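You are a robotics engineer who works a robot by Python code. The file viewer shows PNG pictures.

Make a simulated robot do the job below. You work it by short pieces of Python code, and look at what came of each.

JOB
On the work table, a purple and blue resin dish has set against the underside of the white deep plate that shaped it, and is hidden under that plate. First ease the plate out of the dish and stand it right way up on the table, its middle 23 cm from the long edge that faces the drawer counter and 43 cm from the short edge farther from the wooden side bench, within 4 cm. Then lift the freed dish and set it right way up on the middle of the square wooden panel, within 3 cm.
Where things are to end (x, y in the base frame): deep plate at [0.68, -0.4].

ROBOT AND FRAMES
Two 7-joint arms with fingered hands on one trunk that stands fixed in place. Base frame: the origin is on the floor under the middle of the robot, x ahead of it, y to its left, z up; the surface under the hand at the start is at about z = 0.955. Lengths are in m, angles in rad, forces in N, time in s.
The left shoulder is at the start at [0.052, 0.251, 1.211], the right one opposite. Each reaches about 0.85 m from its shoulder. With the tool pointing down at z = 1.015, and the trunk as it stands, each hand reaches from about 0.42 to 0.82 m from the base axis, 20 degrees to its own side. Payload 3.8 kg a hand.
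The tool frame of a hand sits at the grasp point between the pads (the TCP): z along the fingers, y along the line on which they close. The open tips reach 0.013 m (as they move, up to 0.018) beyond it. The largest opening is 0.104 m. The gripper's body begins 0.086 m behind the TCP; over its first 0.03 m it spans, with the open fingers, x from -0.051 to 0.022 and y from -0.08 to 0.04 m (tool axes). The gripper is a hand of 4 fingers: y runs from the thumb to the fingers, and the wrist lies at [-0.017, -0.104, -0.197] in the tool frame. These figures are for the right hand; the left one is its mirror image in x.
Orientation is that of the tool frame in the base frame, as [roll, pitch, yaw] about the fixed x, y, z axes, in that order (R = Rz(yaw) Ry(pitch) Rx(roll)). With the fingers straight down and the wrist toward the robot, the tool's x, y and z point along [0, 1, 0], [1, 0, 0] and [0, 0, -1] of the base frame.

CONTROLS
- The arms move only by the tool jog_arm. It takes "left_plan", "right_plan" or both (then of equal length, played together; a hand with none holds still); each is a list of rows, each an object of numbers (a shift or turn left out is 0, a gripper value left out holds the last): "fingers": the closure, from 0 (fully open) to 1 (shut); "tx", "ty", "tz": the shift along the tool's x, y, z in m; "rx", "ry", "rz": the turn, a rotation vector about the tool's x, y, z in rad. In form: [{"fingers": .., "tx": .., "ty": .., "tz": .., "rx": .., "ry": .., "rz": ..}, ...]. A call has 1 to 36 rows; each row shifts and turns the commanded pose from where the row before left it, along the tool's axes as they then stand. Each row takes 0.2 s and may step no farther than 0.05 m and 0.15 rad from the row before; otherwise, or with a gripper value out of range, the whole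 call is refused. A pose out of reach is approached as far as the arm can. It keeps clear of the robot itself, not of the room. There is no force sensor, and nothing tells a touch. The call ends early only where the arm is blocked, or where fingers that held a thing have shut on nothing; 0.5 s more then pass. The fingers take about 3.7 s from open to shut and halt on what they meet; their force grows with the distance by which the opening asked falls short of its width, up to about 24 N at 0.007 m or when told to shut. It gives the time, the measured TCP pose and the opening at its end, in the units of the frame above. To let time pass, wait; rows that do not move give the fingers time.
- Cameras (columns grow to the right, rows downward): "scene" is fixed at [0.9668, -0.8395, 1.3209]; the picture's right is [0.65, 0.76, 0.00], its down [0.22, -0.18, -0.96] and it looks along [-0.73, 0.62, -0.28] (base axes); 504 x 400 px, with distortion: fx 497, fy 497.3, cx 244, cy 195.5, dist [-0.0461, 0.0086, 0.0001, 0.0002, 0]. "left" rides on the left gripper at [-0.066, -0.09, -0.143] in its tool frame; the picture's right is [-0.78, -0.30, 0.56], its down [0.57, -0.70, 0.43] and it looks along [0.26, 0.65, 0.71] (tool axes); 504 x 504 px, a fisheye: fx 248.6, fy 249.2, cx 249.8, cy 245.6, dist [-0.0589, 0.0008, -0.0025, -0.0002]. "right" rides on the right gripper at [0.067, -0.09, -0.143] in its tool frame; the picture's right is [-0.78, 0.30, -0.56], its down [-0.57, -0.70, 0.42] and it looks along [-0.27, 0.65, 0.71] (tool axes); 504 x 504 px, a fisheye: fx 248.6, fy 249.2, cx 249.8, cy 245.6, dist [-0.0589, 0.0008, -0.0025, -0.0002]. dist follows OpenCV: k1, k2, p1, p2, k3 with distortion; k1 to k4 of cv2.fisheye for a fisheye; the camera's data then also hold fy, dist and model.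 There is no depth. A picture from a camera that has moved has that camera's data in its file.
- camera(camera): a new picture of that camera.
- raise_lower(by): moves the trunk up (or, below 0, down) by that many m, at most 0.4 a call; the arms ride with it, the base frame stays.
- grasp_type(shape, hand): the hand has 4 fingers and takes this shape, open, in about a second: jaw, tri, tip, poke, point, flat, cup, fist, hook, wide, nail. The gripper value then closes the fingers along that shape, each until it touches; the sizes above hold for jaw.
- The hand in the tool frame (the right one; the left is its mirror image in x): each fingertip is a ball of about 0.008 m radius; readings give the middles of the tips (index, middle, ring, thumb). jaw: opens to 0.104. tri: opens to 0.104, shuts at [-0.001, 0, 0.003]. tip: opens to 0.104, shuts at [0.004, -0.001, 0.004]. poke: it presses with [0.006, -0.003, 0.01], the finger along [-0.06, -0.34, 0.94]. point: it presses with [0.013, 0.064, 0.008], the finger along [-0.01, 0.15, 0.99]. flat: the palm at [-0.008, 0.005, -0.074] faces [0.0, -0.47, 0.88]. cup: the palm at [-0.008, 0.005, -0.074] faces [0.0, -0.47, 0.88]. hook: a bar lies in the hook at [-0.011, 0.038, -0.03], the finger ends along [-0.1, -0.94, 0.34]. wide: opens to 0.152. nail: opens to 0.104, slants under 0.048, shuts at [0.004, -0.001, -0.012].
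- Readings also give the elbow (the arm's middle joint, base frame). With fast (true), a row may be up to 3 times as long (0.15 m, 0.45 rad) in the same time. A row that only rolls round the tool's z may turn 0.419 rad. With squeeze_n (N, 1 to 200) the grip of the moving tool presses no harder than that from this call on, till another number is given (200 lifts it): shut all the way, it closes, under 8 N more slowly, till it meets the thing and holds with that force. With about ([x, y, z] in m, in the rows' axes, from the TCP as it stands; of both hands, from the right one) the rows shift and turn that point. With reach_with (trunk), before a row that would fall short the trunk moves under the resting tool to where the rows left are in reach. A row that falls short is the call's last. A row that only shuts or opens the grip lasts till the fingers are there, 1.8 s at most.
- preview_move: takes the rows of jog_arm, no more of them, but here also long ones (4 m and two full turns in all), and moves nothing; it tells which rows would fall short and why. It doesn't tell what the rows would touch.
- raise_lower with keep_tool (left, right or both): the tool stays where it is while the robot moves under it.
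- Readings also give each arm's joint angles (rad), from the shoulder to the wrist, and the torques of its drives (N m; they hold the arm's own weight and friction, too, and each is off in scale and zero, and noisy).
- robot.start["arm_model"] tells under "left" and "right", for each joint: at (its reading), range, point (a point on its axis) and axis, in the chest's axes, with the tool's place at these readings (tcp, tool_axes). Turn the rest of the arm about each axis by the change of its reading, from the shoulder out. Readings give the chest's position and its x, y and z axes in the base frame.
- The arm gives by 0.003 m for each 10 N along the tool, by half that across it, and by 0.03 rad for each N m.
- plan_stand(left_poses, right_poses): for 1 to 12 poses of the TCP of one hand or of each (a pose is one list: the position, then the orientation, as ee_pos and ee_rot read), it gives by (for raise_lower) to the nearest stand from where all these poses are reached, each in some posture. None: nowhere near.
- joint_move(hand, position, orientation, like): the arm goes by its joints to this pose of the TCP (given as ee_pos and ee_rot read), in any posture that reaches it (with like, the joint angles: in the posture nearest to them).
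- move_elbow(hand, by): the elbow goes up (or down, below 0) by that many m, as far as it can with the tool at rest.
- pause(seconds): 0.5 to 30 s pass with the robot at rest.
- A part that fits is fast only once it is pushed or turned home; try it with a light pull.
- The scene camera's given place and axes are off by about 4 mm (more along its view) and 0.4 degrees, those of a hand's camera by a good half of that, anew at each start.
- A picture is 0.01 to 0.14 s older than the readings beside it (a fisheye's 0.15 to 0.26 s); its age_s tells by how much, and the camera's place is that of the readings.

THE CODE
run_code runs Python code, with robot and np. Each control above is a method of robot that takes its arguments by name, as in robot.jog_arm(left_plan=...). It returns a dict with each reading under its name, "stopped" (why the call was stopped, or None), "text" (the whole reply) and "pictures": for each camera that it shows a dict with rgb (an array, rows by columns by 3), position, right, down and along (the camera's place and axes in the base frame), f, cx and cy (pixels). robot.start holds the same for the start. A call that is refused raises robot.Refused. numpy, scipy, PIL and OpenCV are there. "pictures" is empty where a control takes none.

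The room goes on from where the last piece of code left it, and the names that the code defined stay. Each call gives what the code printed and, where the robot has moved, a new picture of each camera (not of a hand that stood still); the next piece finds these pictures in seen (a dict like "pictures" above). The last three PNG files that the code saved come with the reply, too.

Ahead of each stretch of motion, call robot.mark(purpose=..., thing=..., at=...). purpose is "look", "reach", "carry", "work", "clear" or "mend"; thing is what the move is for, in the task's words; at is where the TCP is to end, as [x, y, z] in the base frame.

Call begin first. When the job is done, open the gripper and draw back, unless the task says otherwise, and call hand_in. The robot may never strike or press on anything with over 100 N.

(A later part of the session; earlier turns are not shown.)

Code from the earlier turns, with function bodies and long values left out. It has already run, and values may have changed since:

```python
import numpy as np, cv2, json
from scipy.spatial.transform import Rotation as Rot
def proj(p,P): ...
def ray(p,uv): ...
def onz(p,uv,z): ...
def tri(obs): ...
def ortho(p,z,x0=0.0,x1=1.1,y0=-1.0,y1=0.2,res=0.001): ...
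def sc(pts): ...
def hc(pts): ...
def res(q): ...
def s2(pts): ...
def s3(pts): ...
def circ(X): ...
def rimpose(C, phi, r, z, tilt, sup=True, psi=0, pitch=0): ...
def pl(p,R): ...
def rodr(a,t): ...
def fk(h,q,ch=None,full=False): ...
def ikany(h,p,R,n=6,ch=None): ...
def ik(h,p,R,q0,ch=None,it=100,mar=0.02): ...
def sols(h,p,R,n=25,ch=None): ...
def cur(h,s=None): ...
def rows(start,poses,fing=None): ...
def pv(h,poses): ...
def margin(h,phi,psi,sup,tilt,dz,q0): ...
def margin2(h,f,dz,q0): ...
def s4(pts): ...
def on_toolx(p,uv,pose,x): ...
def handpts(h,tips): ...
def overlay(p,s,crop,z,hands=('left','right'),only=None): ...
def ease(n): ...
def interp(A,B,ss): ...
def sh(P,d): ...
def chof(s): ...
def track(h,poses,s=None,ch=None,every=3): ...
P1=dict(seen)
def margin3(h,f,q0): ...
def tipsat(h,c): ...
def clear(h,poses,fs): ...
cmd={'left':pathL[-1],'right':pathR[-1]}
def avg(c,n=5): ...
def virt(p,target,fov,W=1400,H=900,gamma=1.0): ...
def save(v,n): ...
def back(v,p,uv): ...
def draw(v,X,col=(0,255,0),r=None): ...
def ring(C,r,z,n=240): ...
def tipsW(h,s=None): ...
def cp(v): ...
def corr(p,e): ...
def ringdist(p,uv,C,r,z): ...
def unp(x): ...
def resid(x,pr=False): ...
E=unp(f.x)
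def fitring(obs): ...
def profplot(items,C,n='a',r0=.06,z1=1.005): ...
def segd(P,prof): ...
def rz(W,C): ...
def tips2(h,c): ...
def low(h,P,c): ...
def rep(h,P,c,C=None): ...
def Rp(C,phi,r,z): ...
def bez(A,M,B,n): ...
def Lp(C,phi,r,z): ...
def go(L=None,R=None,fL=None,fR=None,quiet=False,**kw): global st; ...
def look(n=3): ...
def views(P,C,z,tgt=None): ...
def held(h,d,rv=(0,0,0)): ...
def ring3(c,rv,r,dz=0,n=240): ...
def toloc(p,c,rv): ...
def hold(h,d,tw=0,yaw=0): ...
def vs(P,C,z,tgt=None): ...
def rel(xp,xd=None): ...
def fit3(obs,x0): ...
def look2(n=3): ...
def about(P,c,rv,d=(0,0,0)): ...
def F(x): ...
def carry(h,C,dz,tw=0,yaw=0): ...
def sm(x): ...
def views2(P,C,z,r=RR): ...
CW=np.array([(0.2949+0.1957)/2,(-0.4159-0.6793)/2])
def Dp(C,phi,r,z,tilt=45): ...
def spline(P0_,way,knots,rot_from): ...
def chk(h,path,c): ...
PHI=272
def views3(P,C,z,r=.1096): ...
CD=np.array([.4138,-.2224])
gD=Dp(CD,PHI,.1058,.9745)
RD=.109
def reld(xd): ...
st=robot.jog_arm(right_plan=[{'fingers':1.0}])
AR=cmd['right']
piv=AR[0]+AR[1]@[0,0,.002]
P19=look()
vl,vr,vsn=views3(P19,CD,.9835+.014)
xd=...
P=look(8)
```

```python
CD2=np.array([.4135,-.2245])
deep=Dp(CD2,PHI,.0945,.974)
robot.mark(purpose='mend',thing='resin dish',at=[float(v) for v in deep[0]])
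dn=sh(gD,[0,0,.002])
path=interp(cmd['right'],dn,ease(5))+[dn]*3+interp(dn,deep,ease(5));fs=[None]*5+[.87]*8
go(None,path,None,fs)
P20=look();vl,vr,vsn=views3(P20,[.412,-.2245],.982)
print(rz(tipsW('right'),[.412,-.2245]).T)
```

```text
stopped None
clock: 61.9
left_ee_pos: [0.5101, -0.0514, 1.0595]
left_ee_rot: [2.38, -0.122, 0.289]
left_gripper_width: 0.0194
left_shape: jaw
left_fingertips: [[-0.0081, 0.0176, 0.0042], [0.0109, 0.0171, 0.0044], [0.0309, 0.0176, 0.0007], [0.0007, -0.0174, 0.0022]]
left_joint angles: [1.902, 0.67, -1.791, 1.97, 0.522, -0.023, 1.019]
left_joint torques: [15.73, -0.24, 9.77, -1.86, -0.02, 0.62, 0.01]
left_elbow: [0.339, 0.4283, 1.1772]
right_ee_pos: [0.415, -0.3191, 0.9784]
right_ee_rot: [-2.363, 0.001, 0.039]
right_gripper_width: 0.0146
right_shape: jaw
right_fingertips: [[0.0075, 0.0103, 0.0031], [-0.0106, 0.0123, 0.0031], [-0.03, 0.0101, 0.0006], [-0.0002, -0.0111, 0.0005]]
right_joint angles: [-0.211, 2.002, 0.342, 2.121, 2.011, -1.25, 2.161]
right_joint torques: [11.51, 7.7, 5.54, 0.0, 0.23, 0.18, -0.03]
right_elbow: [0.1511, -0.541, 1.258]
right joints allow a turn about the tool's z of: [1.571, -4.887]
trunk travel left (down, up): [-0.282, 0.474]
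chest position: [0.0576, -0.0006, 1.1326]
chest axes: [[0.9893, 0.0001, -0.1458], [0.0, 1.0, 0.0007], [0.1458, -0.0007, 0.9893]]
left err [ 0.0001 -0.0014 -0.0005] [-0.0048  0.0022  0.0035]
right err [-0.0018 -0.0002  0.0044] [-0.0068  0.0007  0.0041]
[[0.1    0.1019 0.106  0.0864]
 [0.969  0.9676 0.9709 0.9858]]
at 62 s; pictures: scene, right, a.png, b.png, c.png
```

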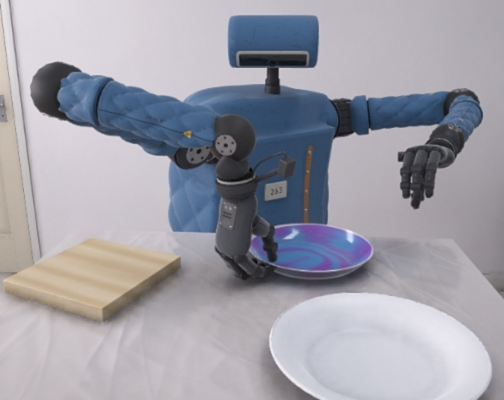

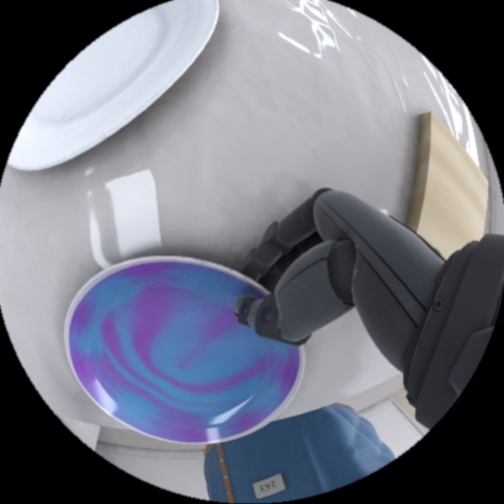

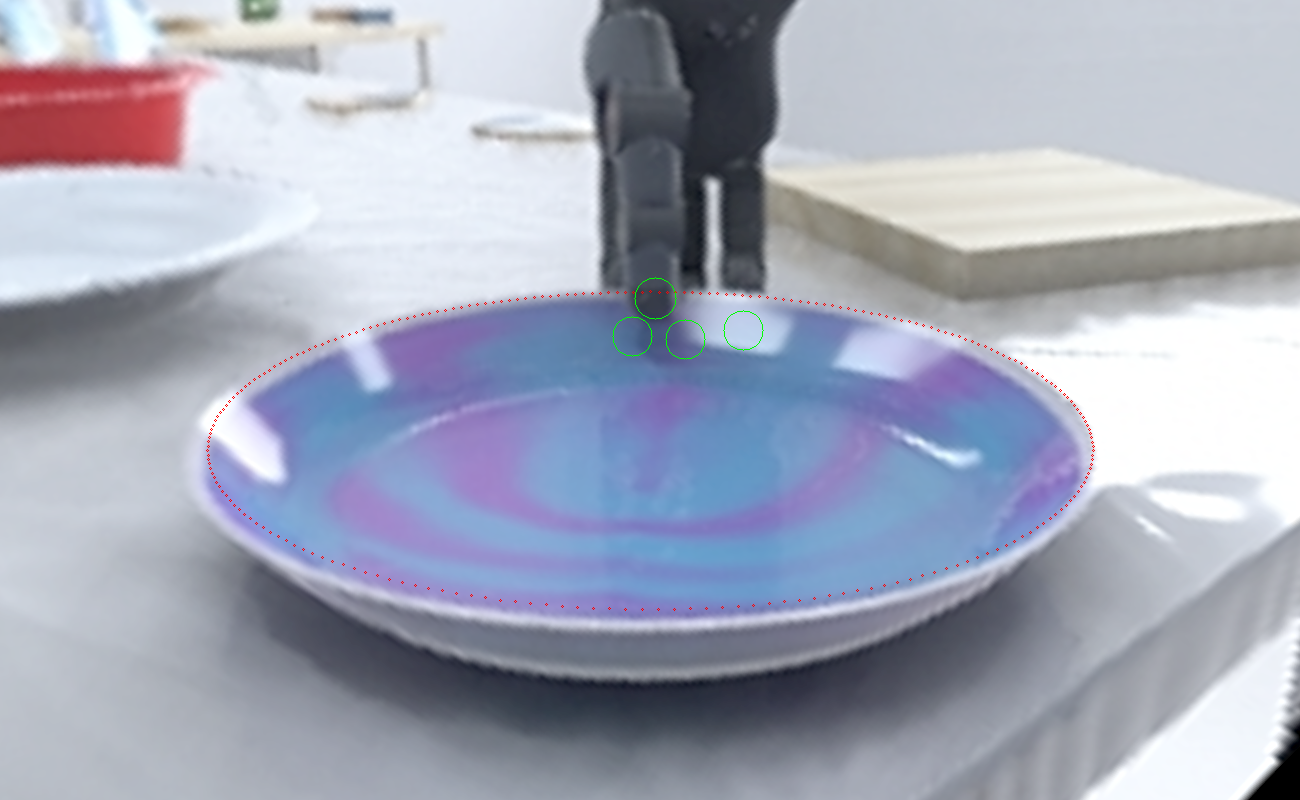

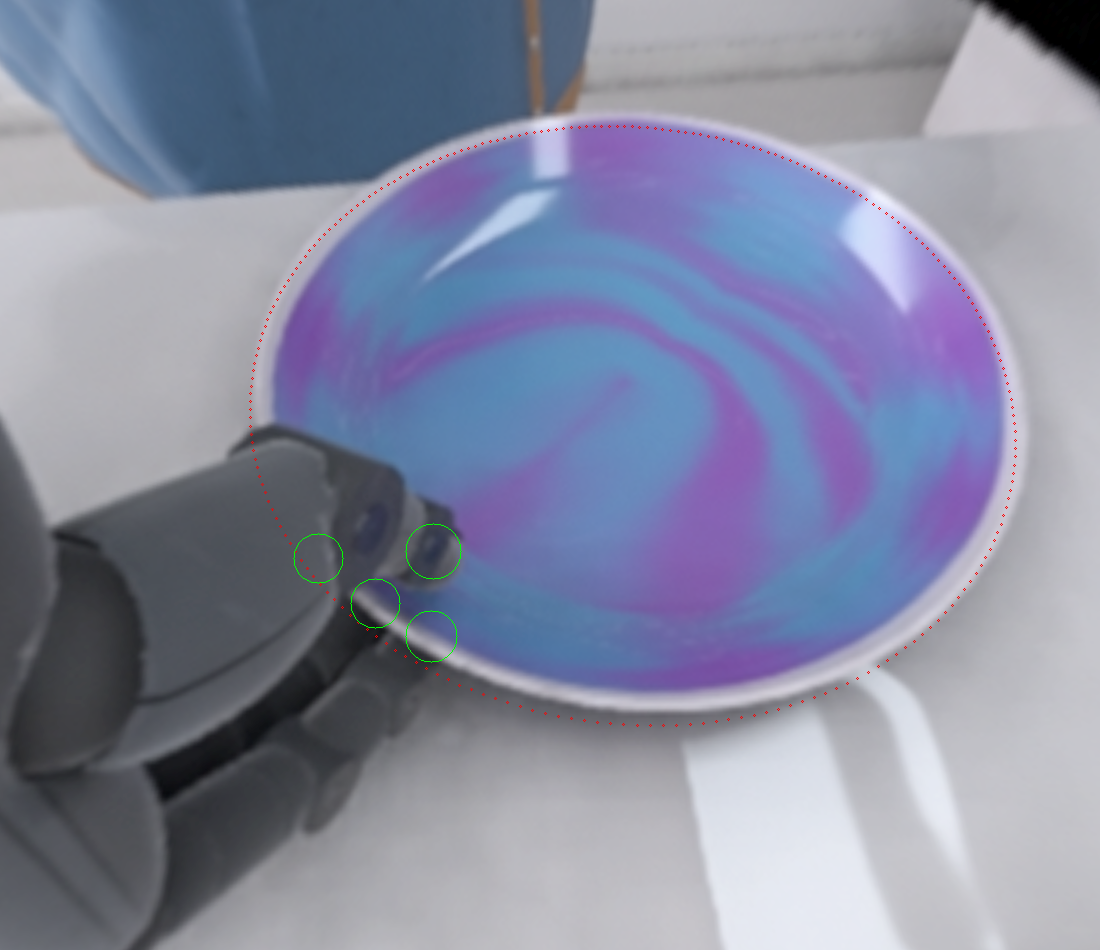

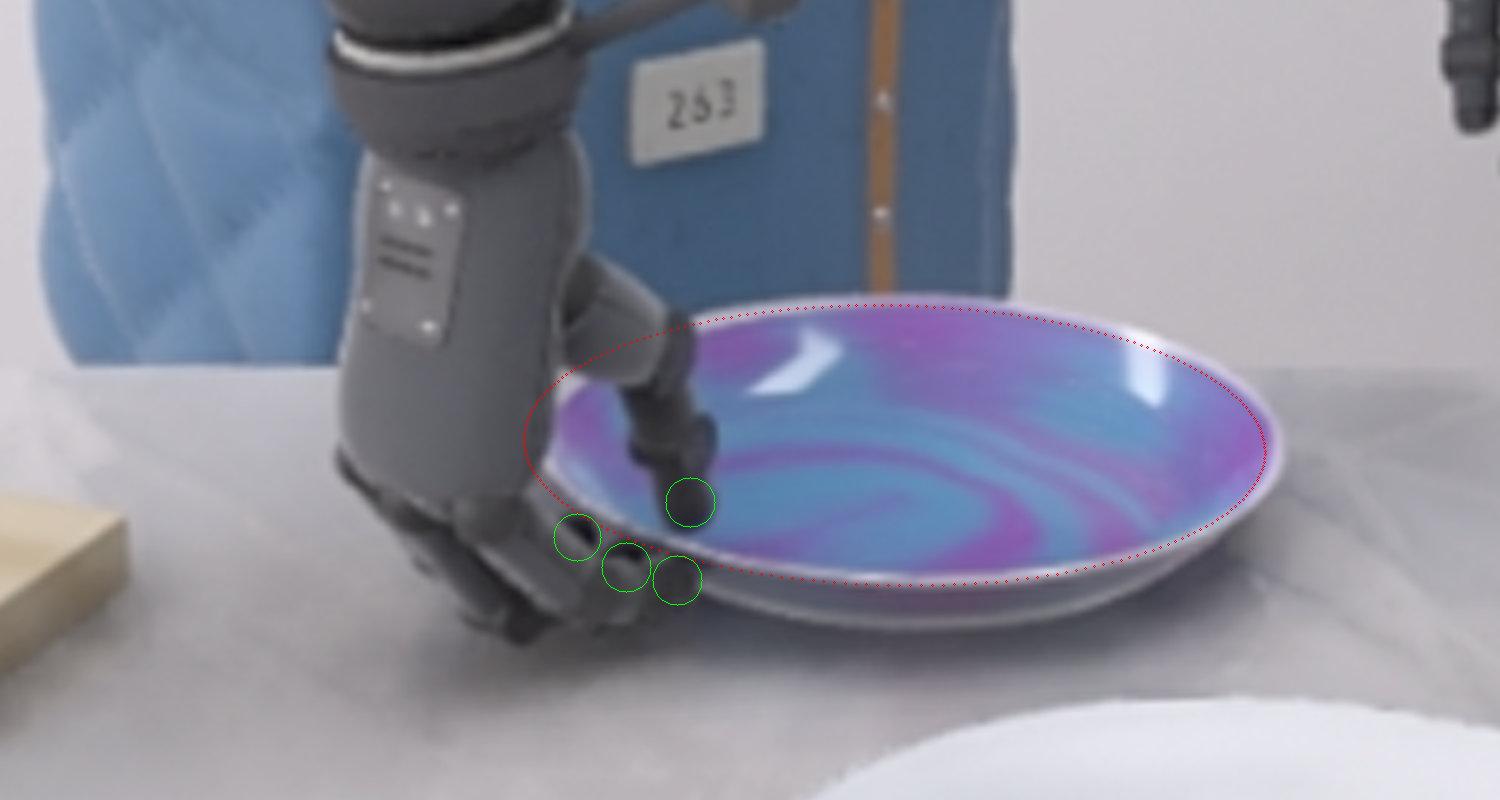

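```python
P=look(8);pR,RRt=cur('right')
v=virt(P['scene'],pR+RRt@[-.01,0.015,-0.015],9,1200,1000,0.55);vv=cp(v)
draw(v,tipsW('right'),r=.007)
for t in tipsW('right')[:3]:
    for k in np.arange(-.01,.06,.005): draw(v,[t[0]+k*.035,t[1]-k,.955],(255,0,0))
save(v,'a')
save(virt(P['right'],pR+RRt@[0,0.015,-0.02],40,1000,1000,0.55),'b')
xd=fit3([(vr,[(290,275),(385,172),(500,123),(620,110),(800,145),(930,228),(1005,330),(1028,440),(975,585),(830,685),(650,713),(500,686)],RD,0,.002),
(vsn,[(750,307),(900,292),(1050,305),(1200,356),(1286,440),(1220,528)],RD,0,.002),
(vl,[(450,308),(660,290),(187,455),(1098,460)],RD,0,.002),(vl,[(400,605),(650,633),(900,599)],RD,0,.0015)],np.r_[CD,.982,0,0]);reld(xd)
```

```text
[ 0.4128 -0.2187  0.9824  0.0004  0.013 ] tilt [0.0214 0.7457] [ 0.2  1.   0.9  0.4  0.4 -0.3 -0.4 -0.4 -0.1 -0.2  0.   0.8 -1.7  0.   0.5 -0.6  1.  -0.8 -0.  -0.2  0.4 -1.1 -0.2  0.6  0.3]
r [0.1057 0.1077 0.1117 0.0921] z [0.9697 0.9681 0.9712 0.9865] depth from rim [14.6 14.8  9.8  9.3]
at 62 s; pictures: a.png, b.png
```

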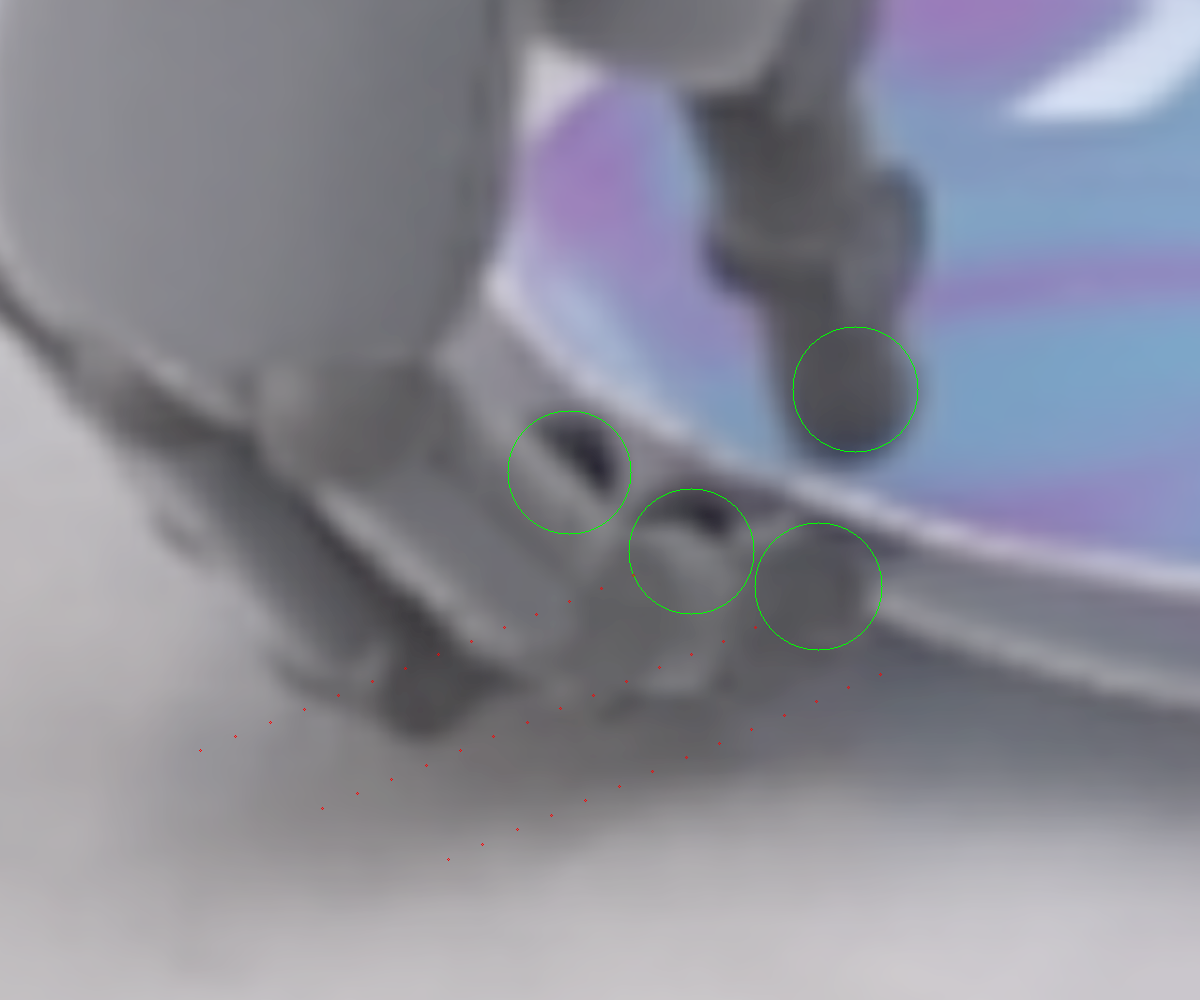

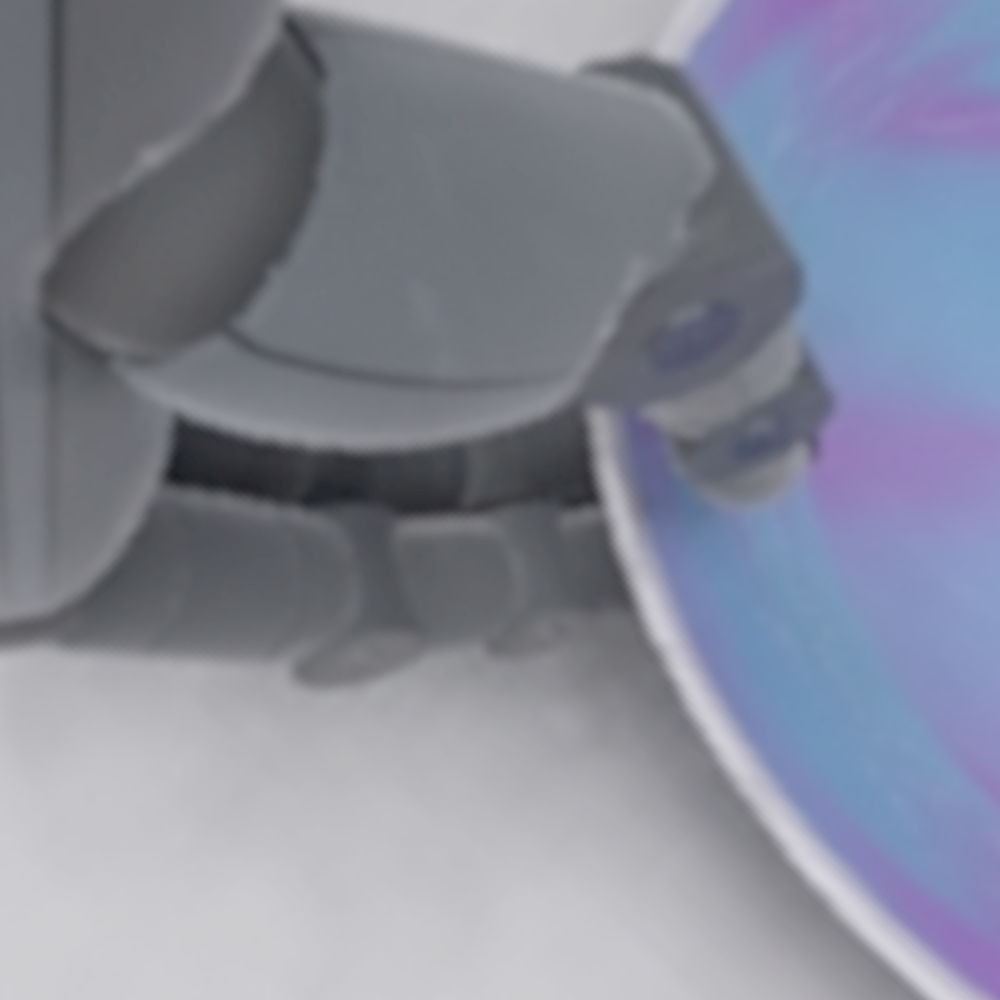

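```python
AR=cmd['right'];piv=AR[0]+AR[1]@[0,.0123,.003];oD=np.array([np.cos(np.radians(PHI)),np.sin(np.radians(PHI)),0])
path=[about(AR,piv,-AR[1][:,0]*np.radians(12)*s,-oD*.0025*s) for s in ease(6)]
print(robot.preview_move(right_plan=rows(AR,path))['text'][:120])
go(None,path,quiet=True);print(st['right_gripper_width'],st['right_fingertips'],st['right_joint torques']);reld(xd)
P21a=look()
st=robot.jog_arm(right_plan=[{'fingers':1.0}]);print(st['stopped'],st['right_gripper_width'],st['right_fingertips'],cur('right')[0]-cmd['right'][0]);reld(xd)
CD=xd[:2].copy()
P21=look();vl,vr,vsn=views3(P21,CD,.982)
```

```text
every row is in reach
right fingertips at the last pose, as now bent (base frame): [[0.424, -0.321, 0.966], [0.405, -0.3
stopped None
left err [-0.0001 -0.0013 -0.0002] [-0.004  -0.0007  0.0074]
right err [-0.0022  0.0012  0.002 ] [0.0016 0.0021 0.0041]
0.0146 [[0.0075, 0.0103, 0.0031], [-0.0118, 0.0143, 0.0043], [-0.03, 0.0101, 0.0006], [-0.0002, -0.0111, 0.0005]] [12.02, 6.94, 5.5, -0.87, 0.1, 0.17, -0.04]
r [0.1015 0.1049 0.1074 0.0848] z [0.9669 0.9635 0.9687 0.9807] depth from rim [19.4 20.1 14.4 18.4]
None 0.0 [[0.0071, 0.005, 0.0039], [-0.0108, 0.0058, 0.0035], [-0.03, 0.0032, -0.0004], [-0.0002, -0.0068, 0.0022]] [-0.0035  0.001   0.0022]
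r [0.0967 0.0985 0.1029 0.0877] z [0.9693 0.969  0.9734 0.9771] depth from rim [20.4 19.5 13.3 19.5]
at 65 s; pictures: scene, right, a.png, b.png, c.png
```

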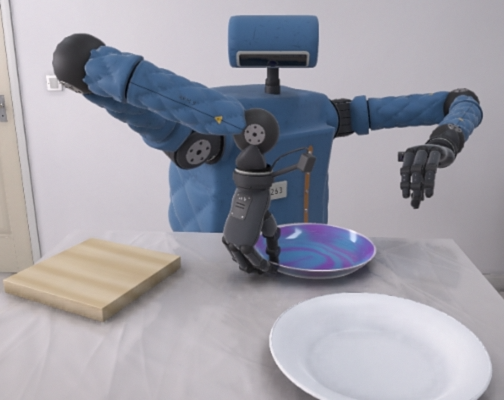

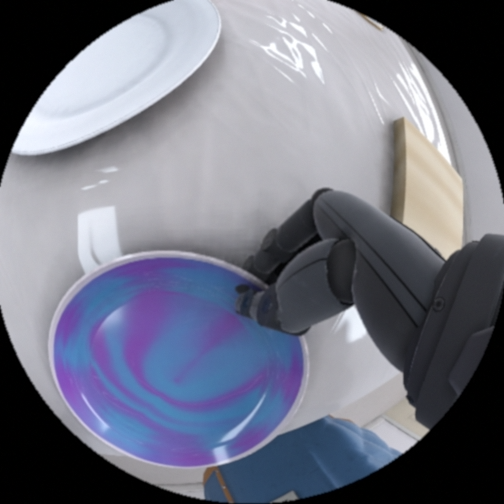

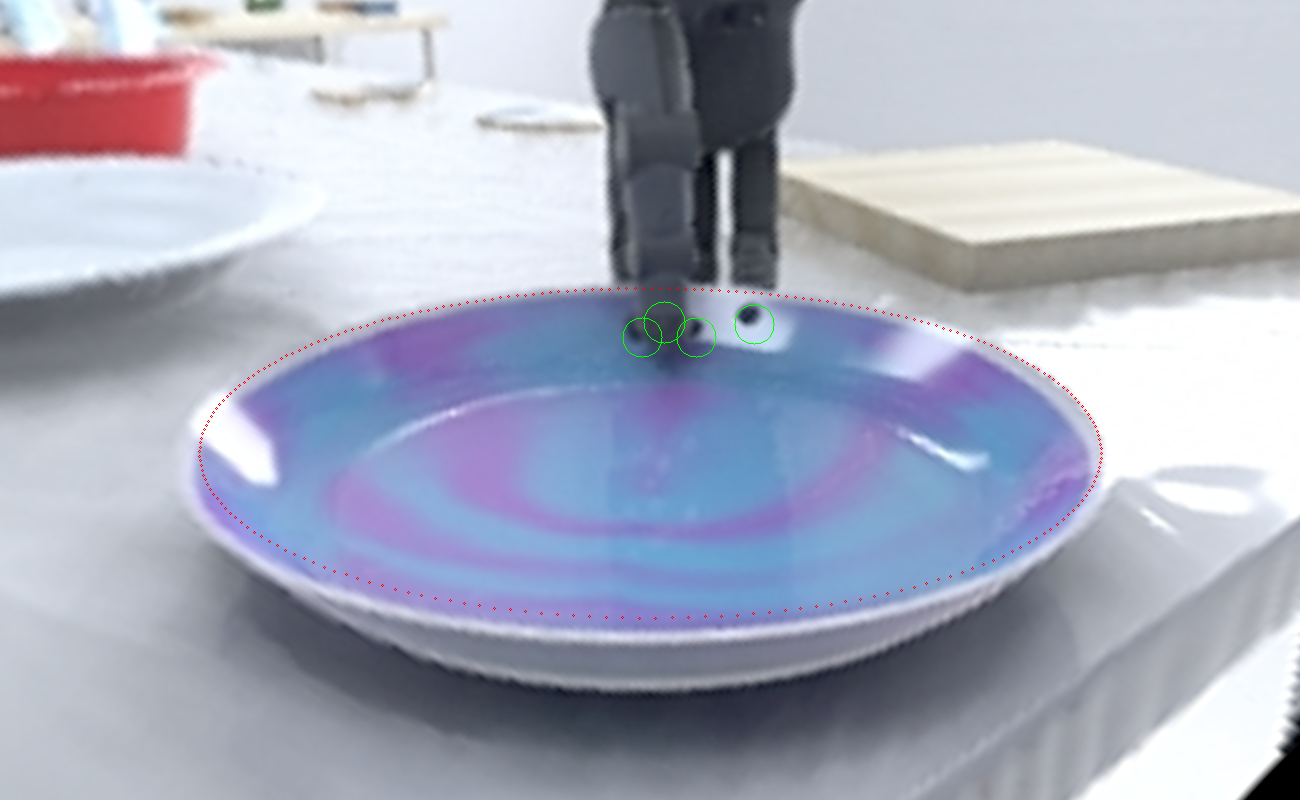

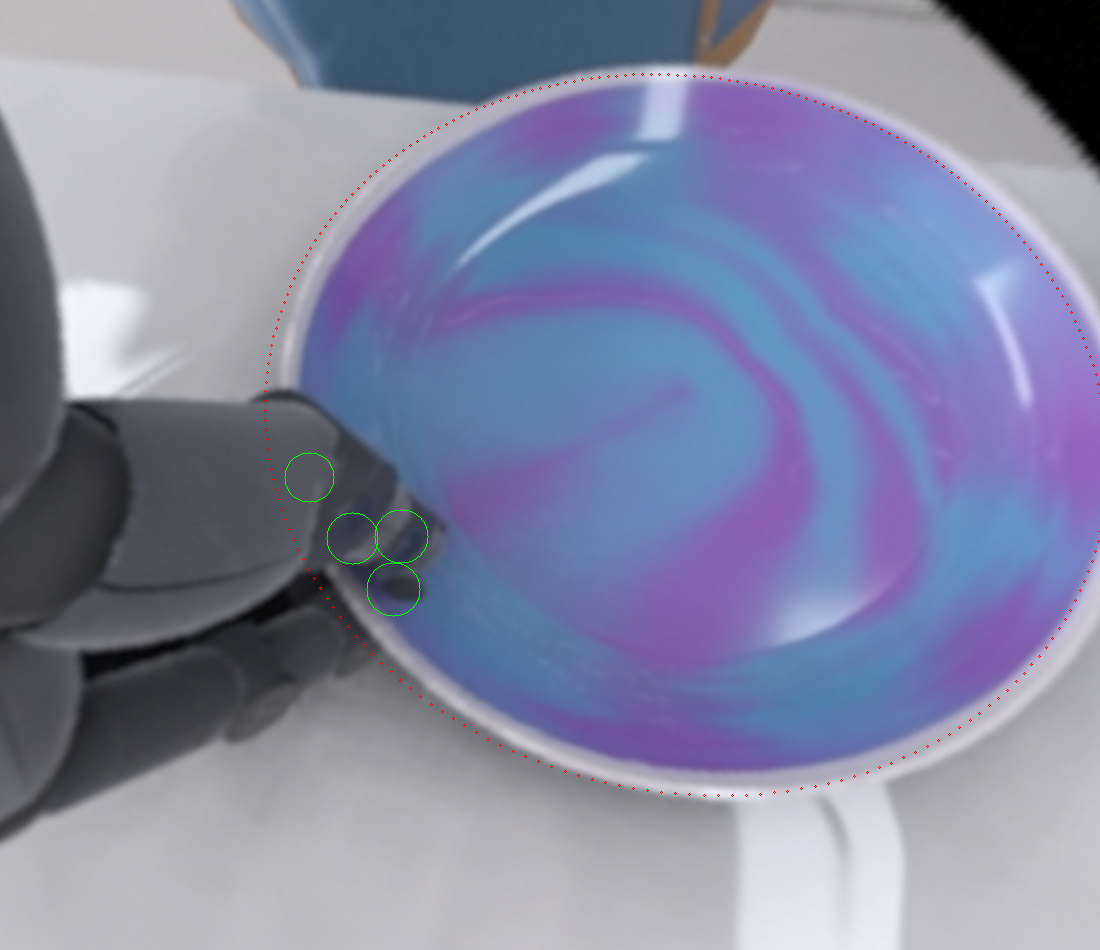

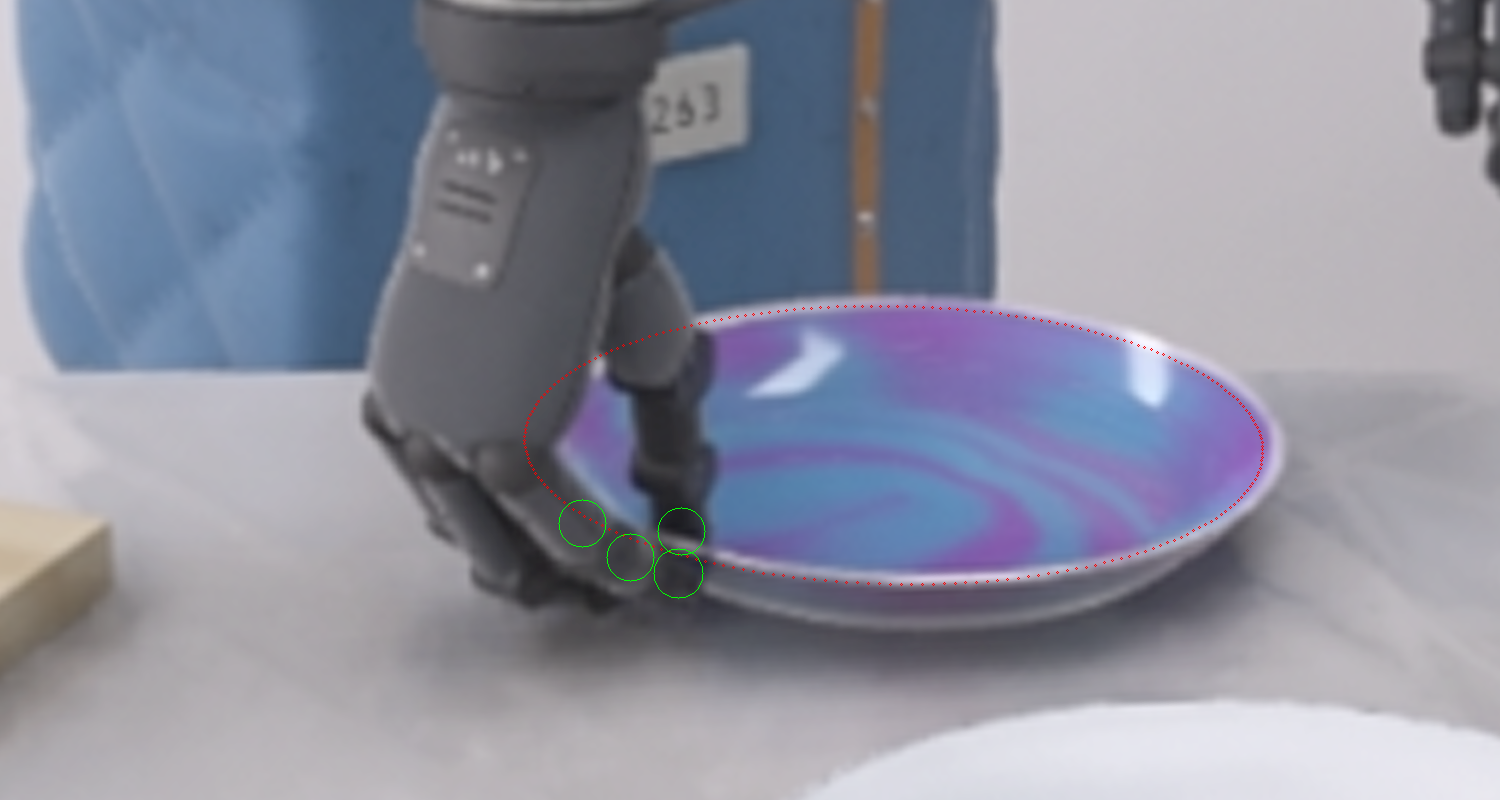

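```python
robot.mark(purpose='carry',thing='resin dish',at=[float(v) for v in Dp(CW,275,.1,1.0)[0]])
GD=cmd['right'];pivD=GD[0]+GD[1]@[0,0,.003]
go(None,[about(GD,pivD,GD[1][:,0]*np.radians(26)*s,[0,0,.02*s]) for s in ease(10)])
P22=look();vl,vr,vsn=views3(P22,CD,.982+.02)
```

```text
stopped None
clock: 67.4
left_ee_pos: [0.5101, -0.0516, 1.0597]
left_ee_rot: [2.38, -0.125, 0.293]
left_gripper_width: 0.0194
left_shape: jaw
left_fingertips: [[-0.0081, 0.0176, 0.0042], [0.0109, 0.0171, 0.0044], [0.0309, 0.0176, 0.0007], [0.0007, -0.0174, 0.0022]]
left_joint angles: [1.902, 0.67, -1.791, 1.972, 0.522, -0.023, 1.019]
left_joint torques: [15.27, -0.34, 9.76, -1.17, 0.02, 0.55, 0.02]
left_elbow: [0.341, 0.4283, 1.176]
right_ee_pos: [0.4155, -0.3158, 0.9934]
right_ee_rot: [-2.11, 0.002, 0.037]
right_gripper_width: 0.0
right_shape: jaw
right_fingertips: [[0.0071, 0.005, 0.0039], [-0.0109, 0.0049, 0.0035], [-0.0288, 0.0011, -0.0013], [-0.0001, -0.0078, 0.0025]]
right_joint angles: [-0.187, 1.845, 0.344, 2.037, 2.152, -1.279, 2.007]
right_joint torques: [12.37, 9.14, 7.66, -0.83, 0.45, 0.33, -0.03]
right_elbow: [0.1304, -0.5588, 1.2124]
right joints allow a turn about the tool's z of: [1.571, -4.712]
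trunk travel left (down, up): [-0.282, 0.474]
chest position: [0.0578, -0.0008, 1.1325]
chest axes: [[0.9893, 0.0001, -0.146], [0.0, 1.0, 0.0009], [0.146, -0.0009, 0.9893]]
left err [ 0.0001 -0.0016 -0.0003] [-0.004  -0.0007  0.0074]
right err [-0.0012 -0.0005  0.002 ] [0.0018 0.0021 0.0021]
at 67 s; pictures: scene, right, a.png, b.png, c.png
```

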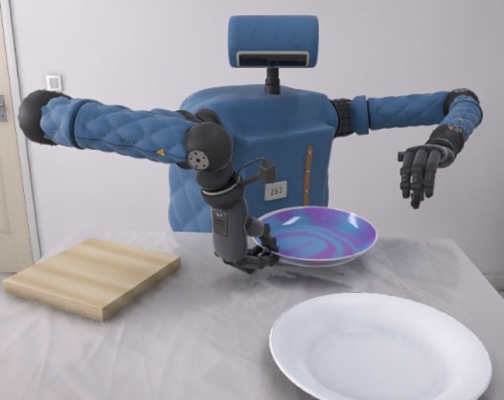

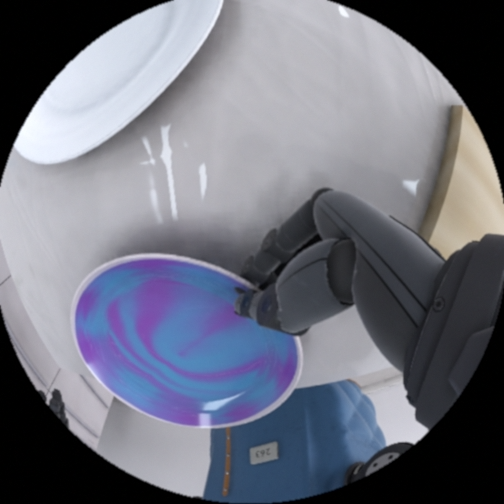

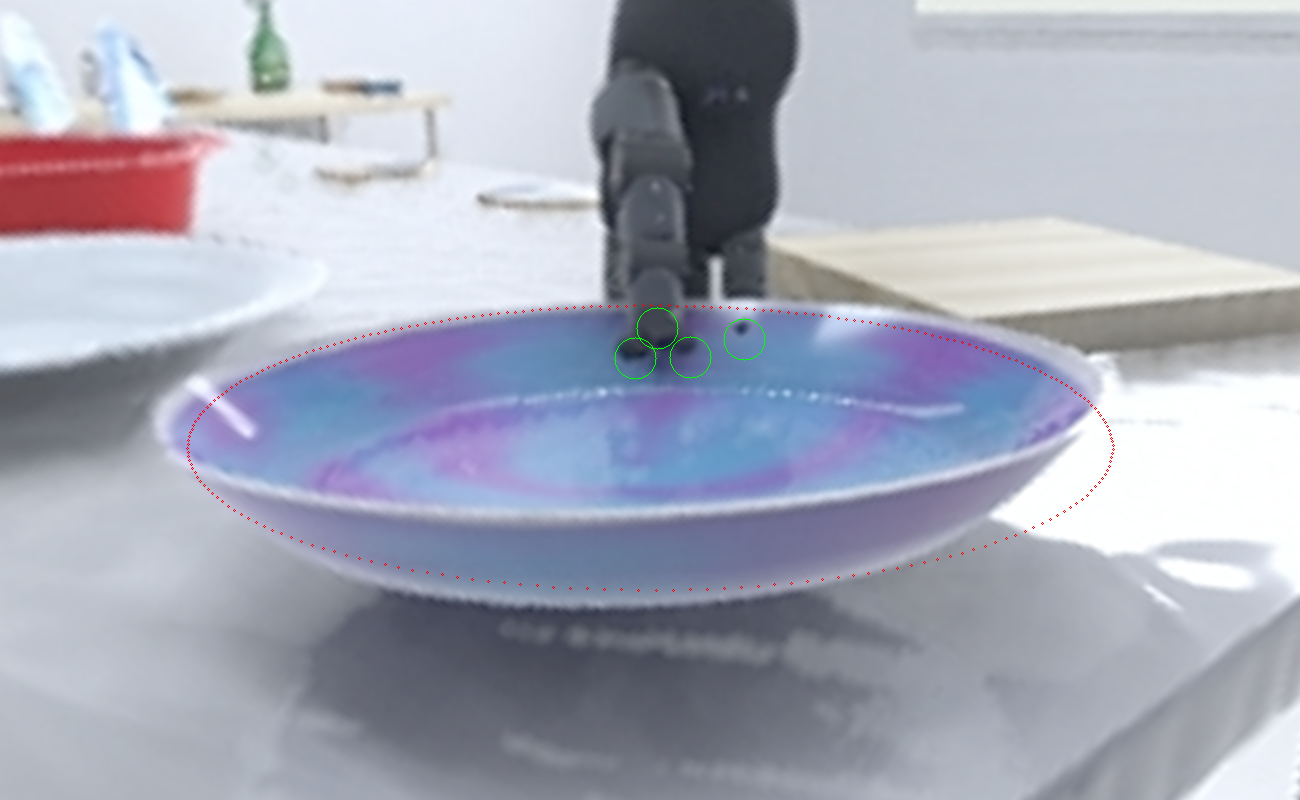

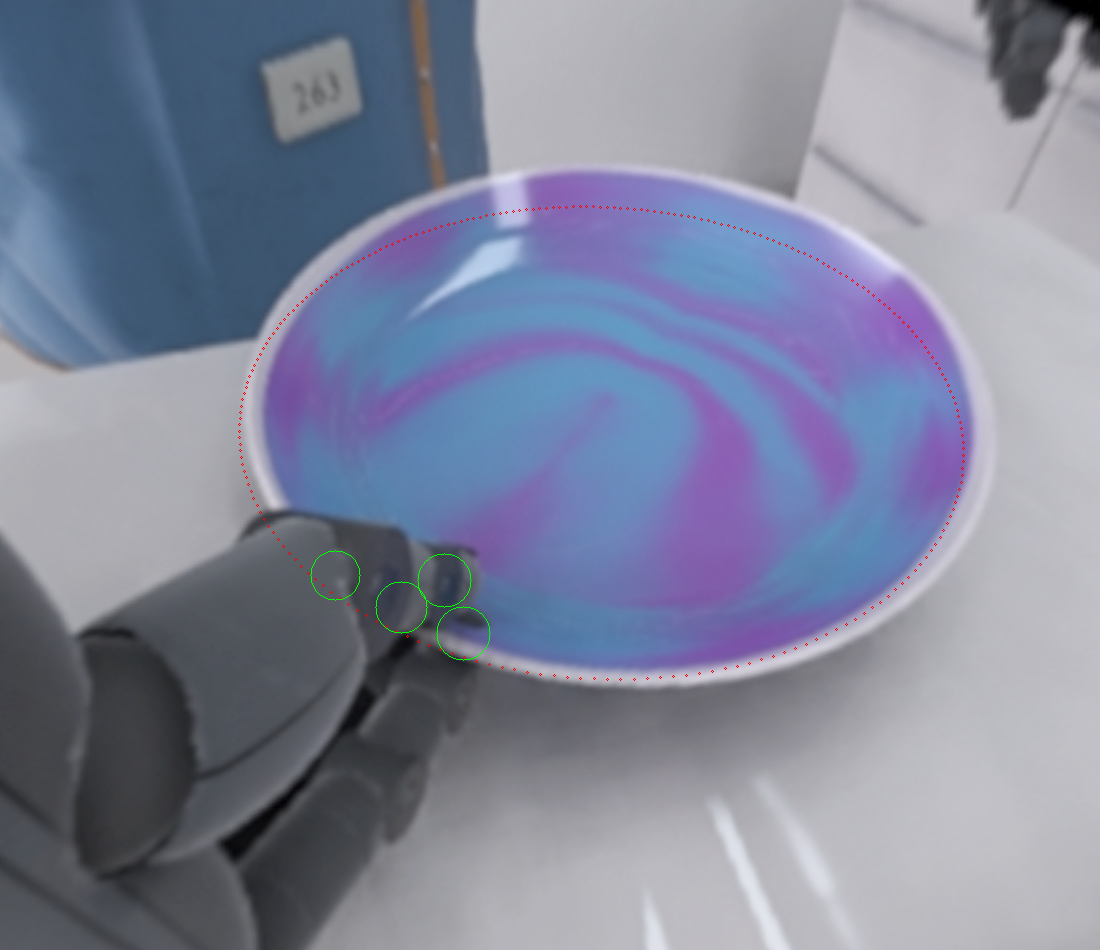

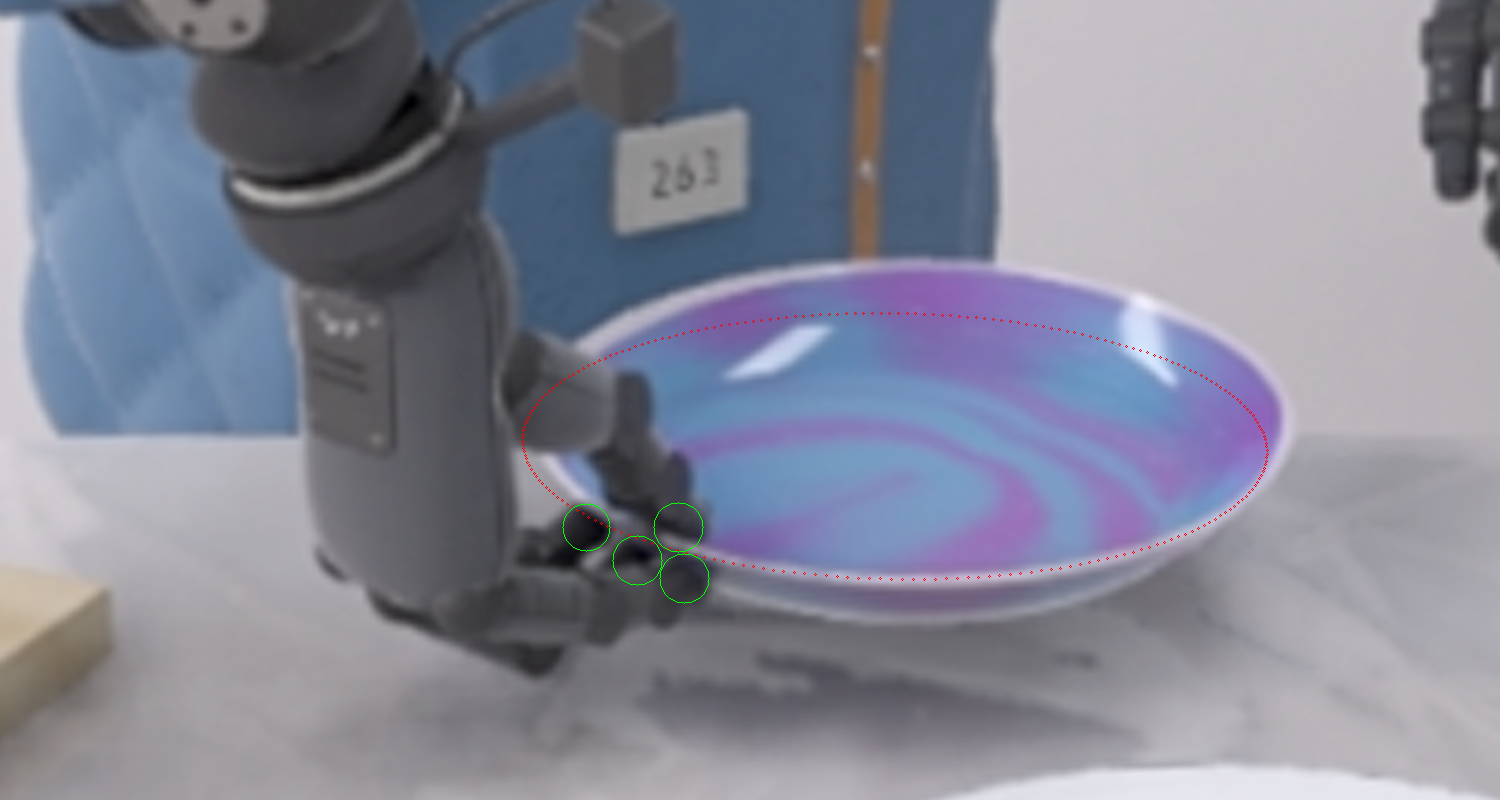

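```python
xd=fit3([(vr,[(241,410),(275,303),(360,227),(470,179),(600,164),(770,192),(890,255),(965,340),(994,440),(948,570),(810,661),(630,688),(490,664)],RD,0,.002),
(vsn,[(700,288),(900,256),(1050,266),(1200,314),(1294,415),(1220,520),(532,440)],RD,0,.002),
(vl,[(450,315),(800,298),(152,425),(1104,385)],RD,0,.002),(vl,[(350,510),(600,524),(900,494)],RD,0,.0015)],np.r_[CD,1.01,0.05,0.03]);reld(xd)
print('lowest',ring3(xd[:3],xd[3:],.085,-.027)[:,2].min())
HD=cmd['right'];pivH=HD[0]+HD[1]@[0,0,.003];cD=xd[:3].copy()
def dcarry(C,dz,pitch=0,roll=0,yaw=0):
    P=about(HD,pivH,HD[1][:,0]*np.radians(pitch));P=about(P,pivH,np.array([0,1.,0])*np.radians(roll))
    return about(P,cD,[0,0,np.radians(yaw)],np.r_[np.array(C)-cD[:2],dz])
n=26;ss=ease(n);tt=np.arange(1,n+1)/n
dzs=.03*sm(tt/.3)-.012*sm((tt-.7)/.3)
YAW=-5
path=[dcarry(cD[:2]+(CW-cD[:2])*s,d,-2*s,-2*s,YAW*s) for s,d in zip(ss,dzs)]
track('right',path,every=5)
for P,s,d in list(zip(path,ss,dzs))[4::3]: print(P[0],round(low('right',P,1),4),cD[:2]+(CW-cD[:2])*s)
print(robot.preview_move(right_plan=rows(HD,path+[dcarry(CW,.004,-22,-2,YAW)]))['text'][:200])
pr=corr(P1['right'],E['right']);im=ortho(pr,0.979,0.05,0.45,-0.75,-0.35,0.0005);cv2.circle(im,(int((-0.35-CW[1])/.0005),int((.45-CW[0])/.0005)),200,(255,0,0),1);save(im,'a')
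```

```text
[ 0.4176 -0.2163  1.0102  0.0669  0.0433] tilt [3.8308 2.4833] [ 1.1  0.5 -0.9 -0.3 -0.5 -0.1  0.  -0.4 -0.2  0.7  0.6  0.5  0.1 -0.2  1.6  2.1  1.3  0.9 -0.7  1.2 -0.1  0.3 -0.1 -0.6  0.7  1.4  1.6]
r [0.1    0.1015 0.1075 0.0939] z [0.9668 0.9664 0.9716 0.9778] depth from rim [20.4 19.8 12.  15.2]
lowest 0.9764822205946162
0 [-0.2   1.84  0.34  2.02  2.15 -1.28  1.99] 0.0001 elb [ 0.13 -0.56  1.21] wr [ 0.4  -0.43  1.18] tcp [ 0.416 -0.317  0.993]
5 [ 0.11  1.55  0.3   2.    2.01 -1.65  2.04] 0.0001 elb [ 0.1  -0.57  1.13] wr [ 0.38 -0.48  1.21] tcp [ 0.391 -0.362  1.017]
10 [-0.31  1.31  0.94  1.91  1.89 -1.99  1.89] 0.0 elb [ 0.06 -0.57  1.07] wr [ 0.33 -0.56  1.21] tcp [ 0.345 -0.447  1.021]
15 [-0.96  1.25  1.52  1.73  1.88 -1.99  1.58] 0.0 elb [ 0.01 -0.56  1.1 ] wr [ 0.27 -0.64  1.21] tcp [ 0.298 -0.532  1.021]
20 [-1.13  1.19  1.66  1.49  1.8  -1.99  1.27] 0.0111 elb [-0.01 -0.56  1.11] wr [ 0.22 -0.72  1.2 ] tcp [ 0.254 -0.613  1.018]
25 [-1.13  1.19  1.65  1.37  1.74 -1.99  1.14] 0.0141 elb [-0.01 -0.56  1.11] wr [ 0.2  -0.75  1.19] tcp [ 0.236 -0.646  1.01 ]
[ 0.3988 -0.3479  1.0126] 0.9915 [ 0.4006 -0.249 ]
[ 0.3726 -0.3959  1.0214] 1.0004 [ 0.3756 -0.297 ]
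[ 0.3447 -0.4468  1.0215] 1.0004 [ 0.3491 -0.348 ]
[ 0.3169 -0.4977  1.0215] 1.0005 [ 0.3226 -0.3989]
[ 0.2891 -0.5486  1.0215] 1.0005 [ 0.2961 -0.4499]
[ 0.2614 -0.5991  1.0199] 0.9989 [ 0.2698 -0.5006]
[ 0.2421 -0.6343  1.0135] 0.9926 [ 0.2514 -0.5358]
[ 0.2357 -0.6461  1.0095] 0.9886 [ 0.2453 -0.5476]
every row is in reach
right fingertips at the last pose, as now bent (base frame): [[0.242, -0.647, 0.992], [0.224, -0.647, 0.992], [0.206, -0.645, 0.997], [0.235, -0.637, 1.001]]
at 67 s; pictures: scene, a.png
```

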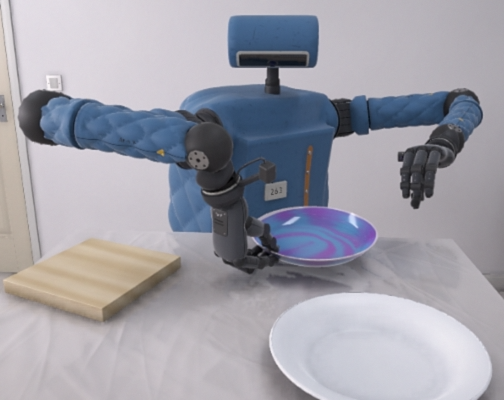

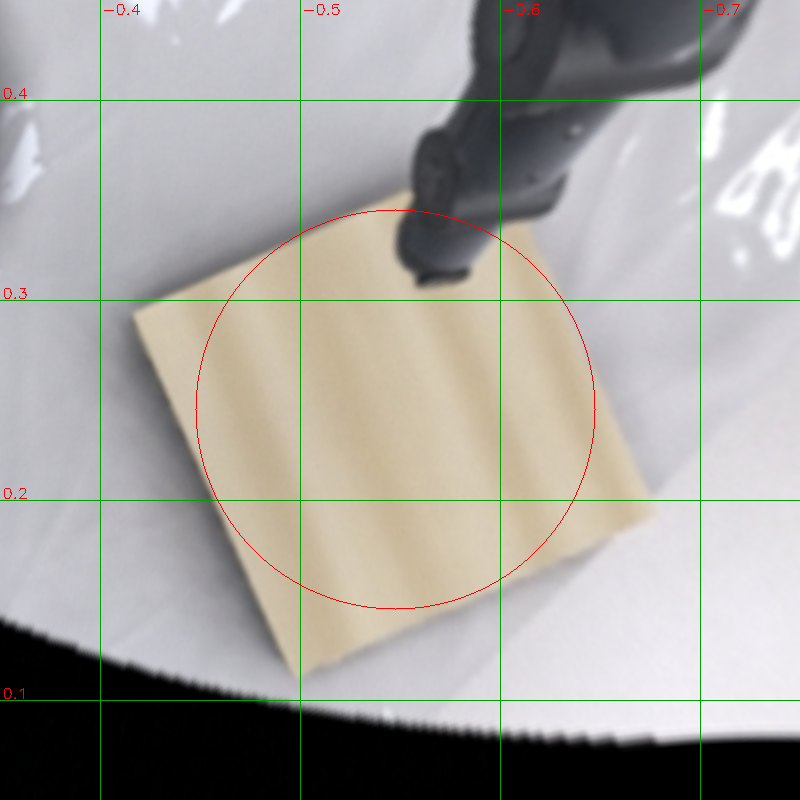

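```python
land=dcarry(CW,.003,-22,-2,YAW);away=sh(land,[-.003,-.04,.045])
r=robot.preview_move(right_plan=rows(HD,path+interp(path[-1],land,[.33,.66,1])+interp(land,away,[.5,1])+[sh(away,[.03,-.01,.06])]));print(r['text'][:300])
if r['text'].startswith('every row'):
    robot.mark(purpose='carry',thing='resin dish',at=[float(v) for v in land[0]])
    go(None,path)
    P23=look();vl,vr,vsn=views3(P23,CW,cD[2]+.018-.0035)
```

```text
every row is in reach
right fingertips at the last pose, as now bent (base frame): [[0.269, -0.697, 1.096], [0.251, -0.697, 1.096], [0.233, -0.695, 1.101], [0.262, -0.687, 1.104]]
stopped None
clock: 73.7
left_ee_pos: [0.51, -0.0517, 1.0596]
left_ee_rot: [2.38, -0.125, 0.293]
left_gripper_width: 0.0194
left_shape: jaw
left_fingertips: [[-0.0081, 0.0176, 0.0042], [0.0109, 0.0171, 0.0044], [0.0309, 0.0176, 0.0007], [0.0007, -0.0174, 0.0022]]
left_joint angles: [1.906, 0.67, -1.794, 1.97, 0.524, -0.019, 1.021]
left_joint torques: [15.22, -0.46, 9.18, -1.07, 0.05, 0.59, 0.02]
left_elbow: [0.341, 0.4283, 1.176]
right_ee_pos: [0.2341, -0.6453, 1.0109]
right_ee_rot: [-2.154, -0.034, -0.054]
right_gripper_width: 0.0
right_shape: jaw
right_fingertips: [[0.0071, 0.005, 0.0039], [-0.0109, 0.0049, 0.0035], [-0.0288, 0.0011, -0.0013], [-0.0001, -0.0078, 0.0025]]
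right_joint angles: [0.923, 2.089, -1.087, 1.353, 2.274, -1.606, 0.929]
right_joint torques: [1.25, 10.63, 7.02, -1.3, 0.47, -0.14, -0.06]
right_elbow: [-0.0115, -0.5435, 1.2346]
right joints allow a turn about the tool's z of: [1.047, -2.094]
trunk travel left (down, up): [-0.282, 0.474]
chest position: [0.0573, -0.0011, 1.1328]
chest axes: [[0.9893, 0.0002, -0.1459], [0.0, 1.0, 0.0015], [0.1459, -0.0015, 0.9893]]
left err [ 0.     -0.0017 -0.0004] [-0.004  -0.0007  0.0074]
right err [-0.0016  0.0008  0.0014] [-0.006   0.0012 -0.0019]
at 74 s; pictures: scene, right, a.png, b.png, c.png
```

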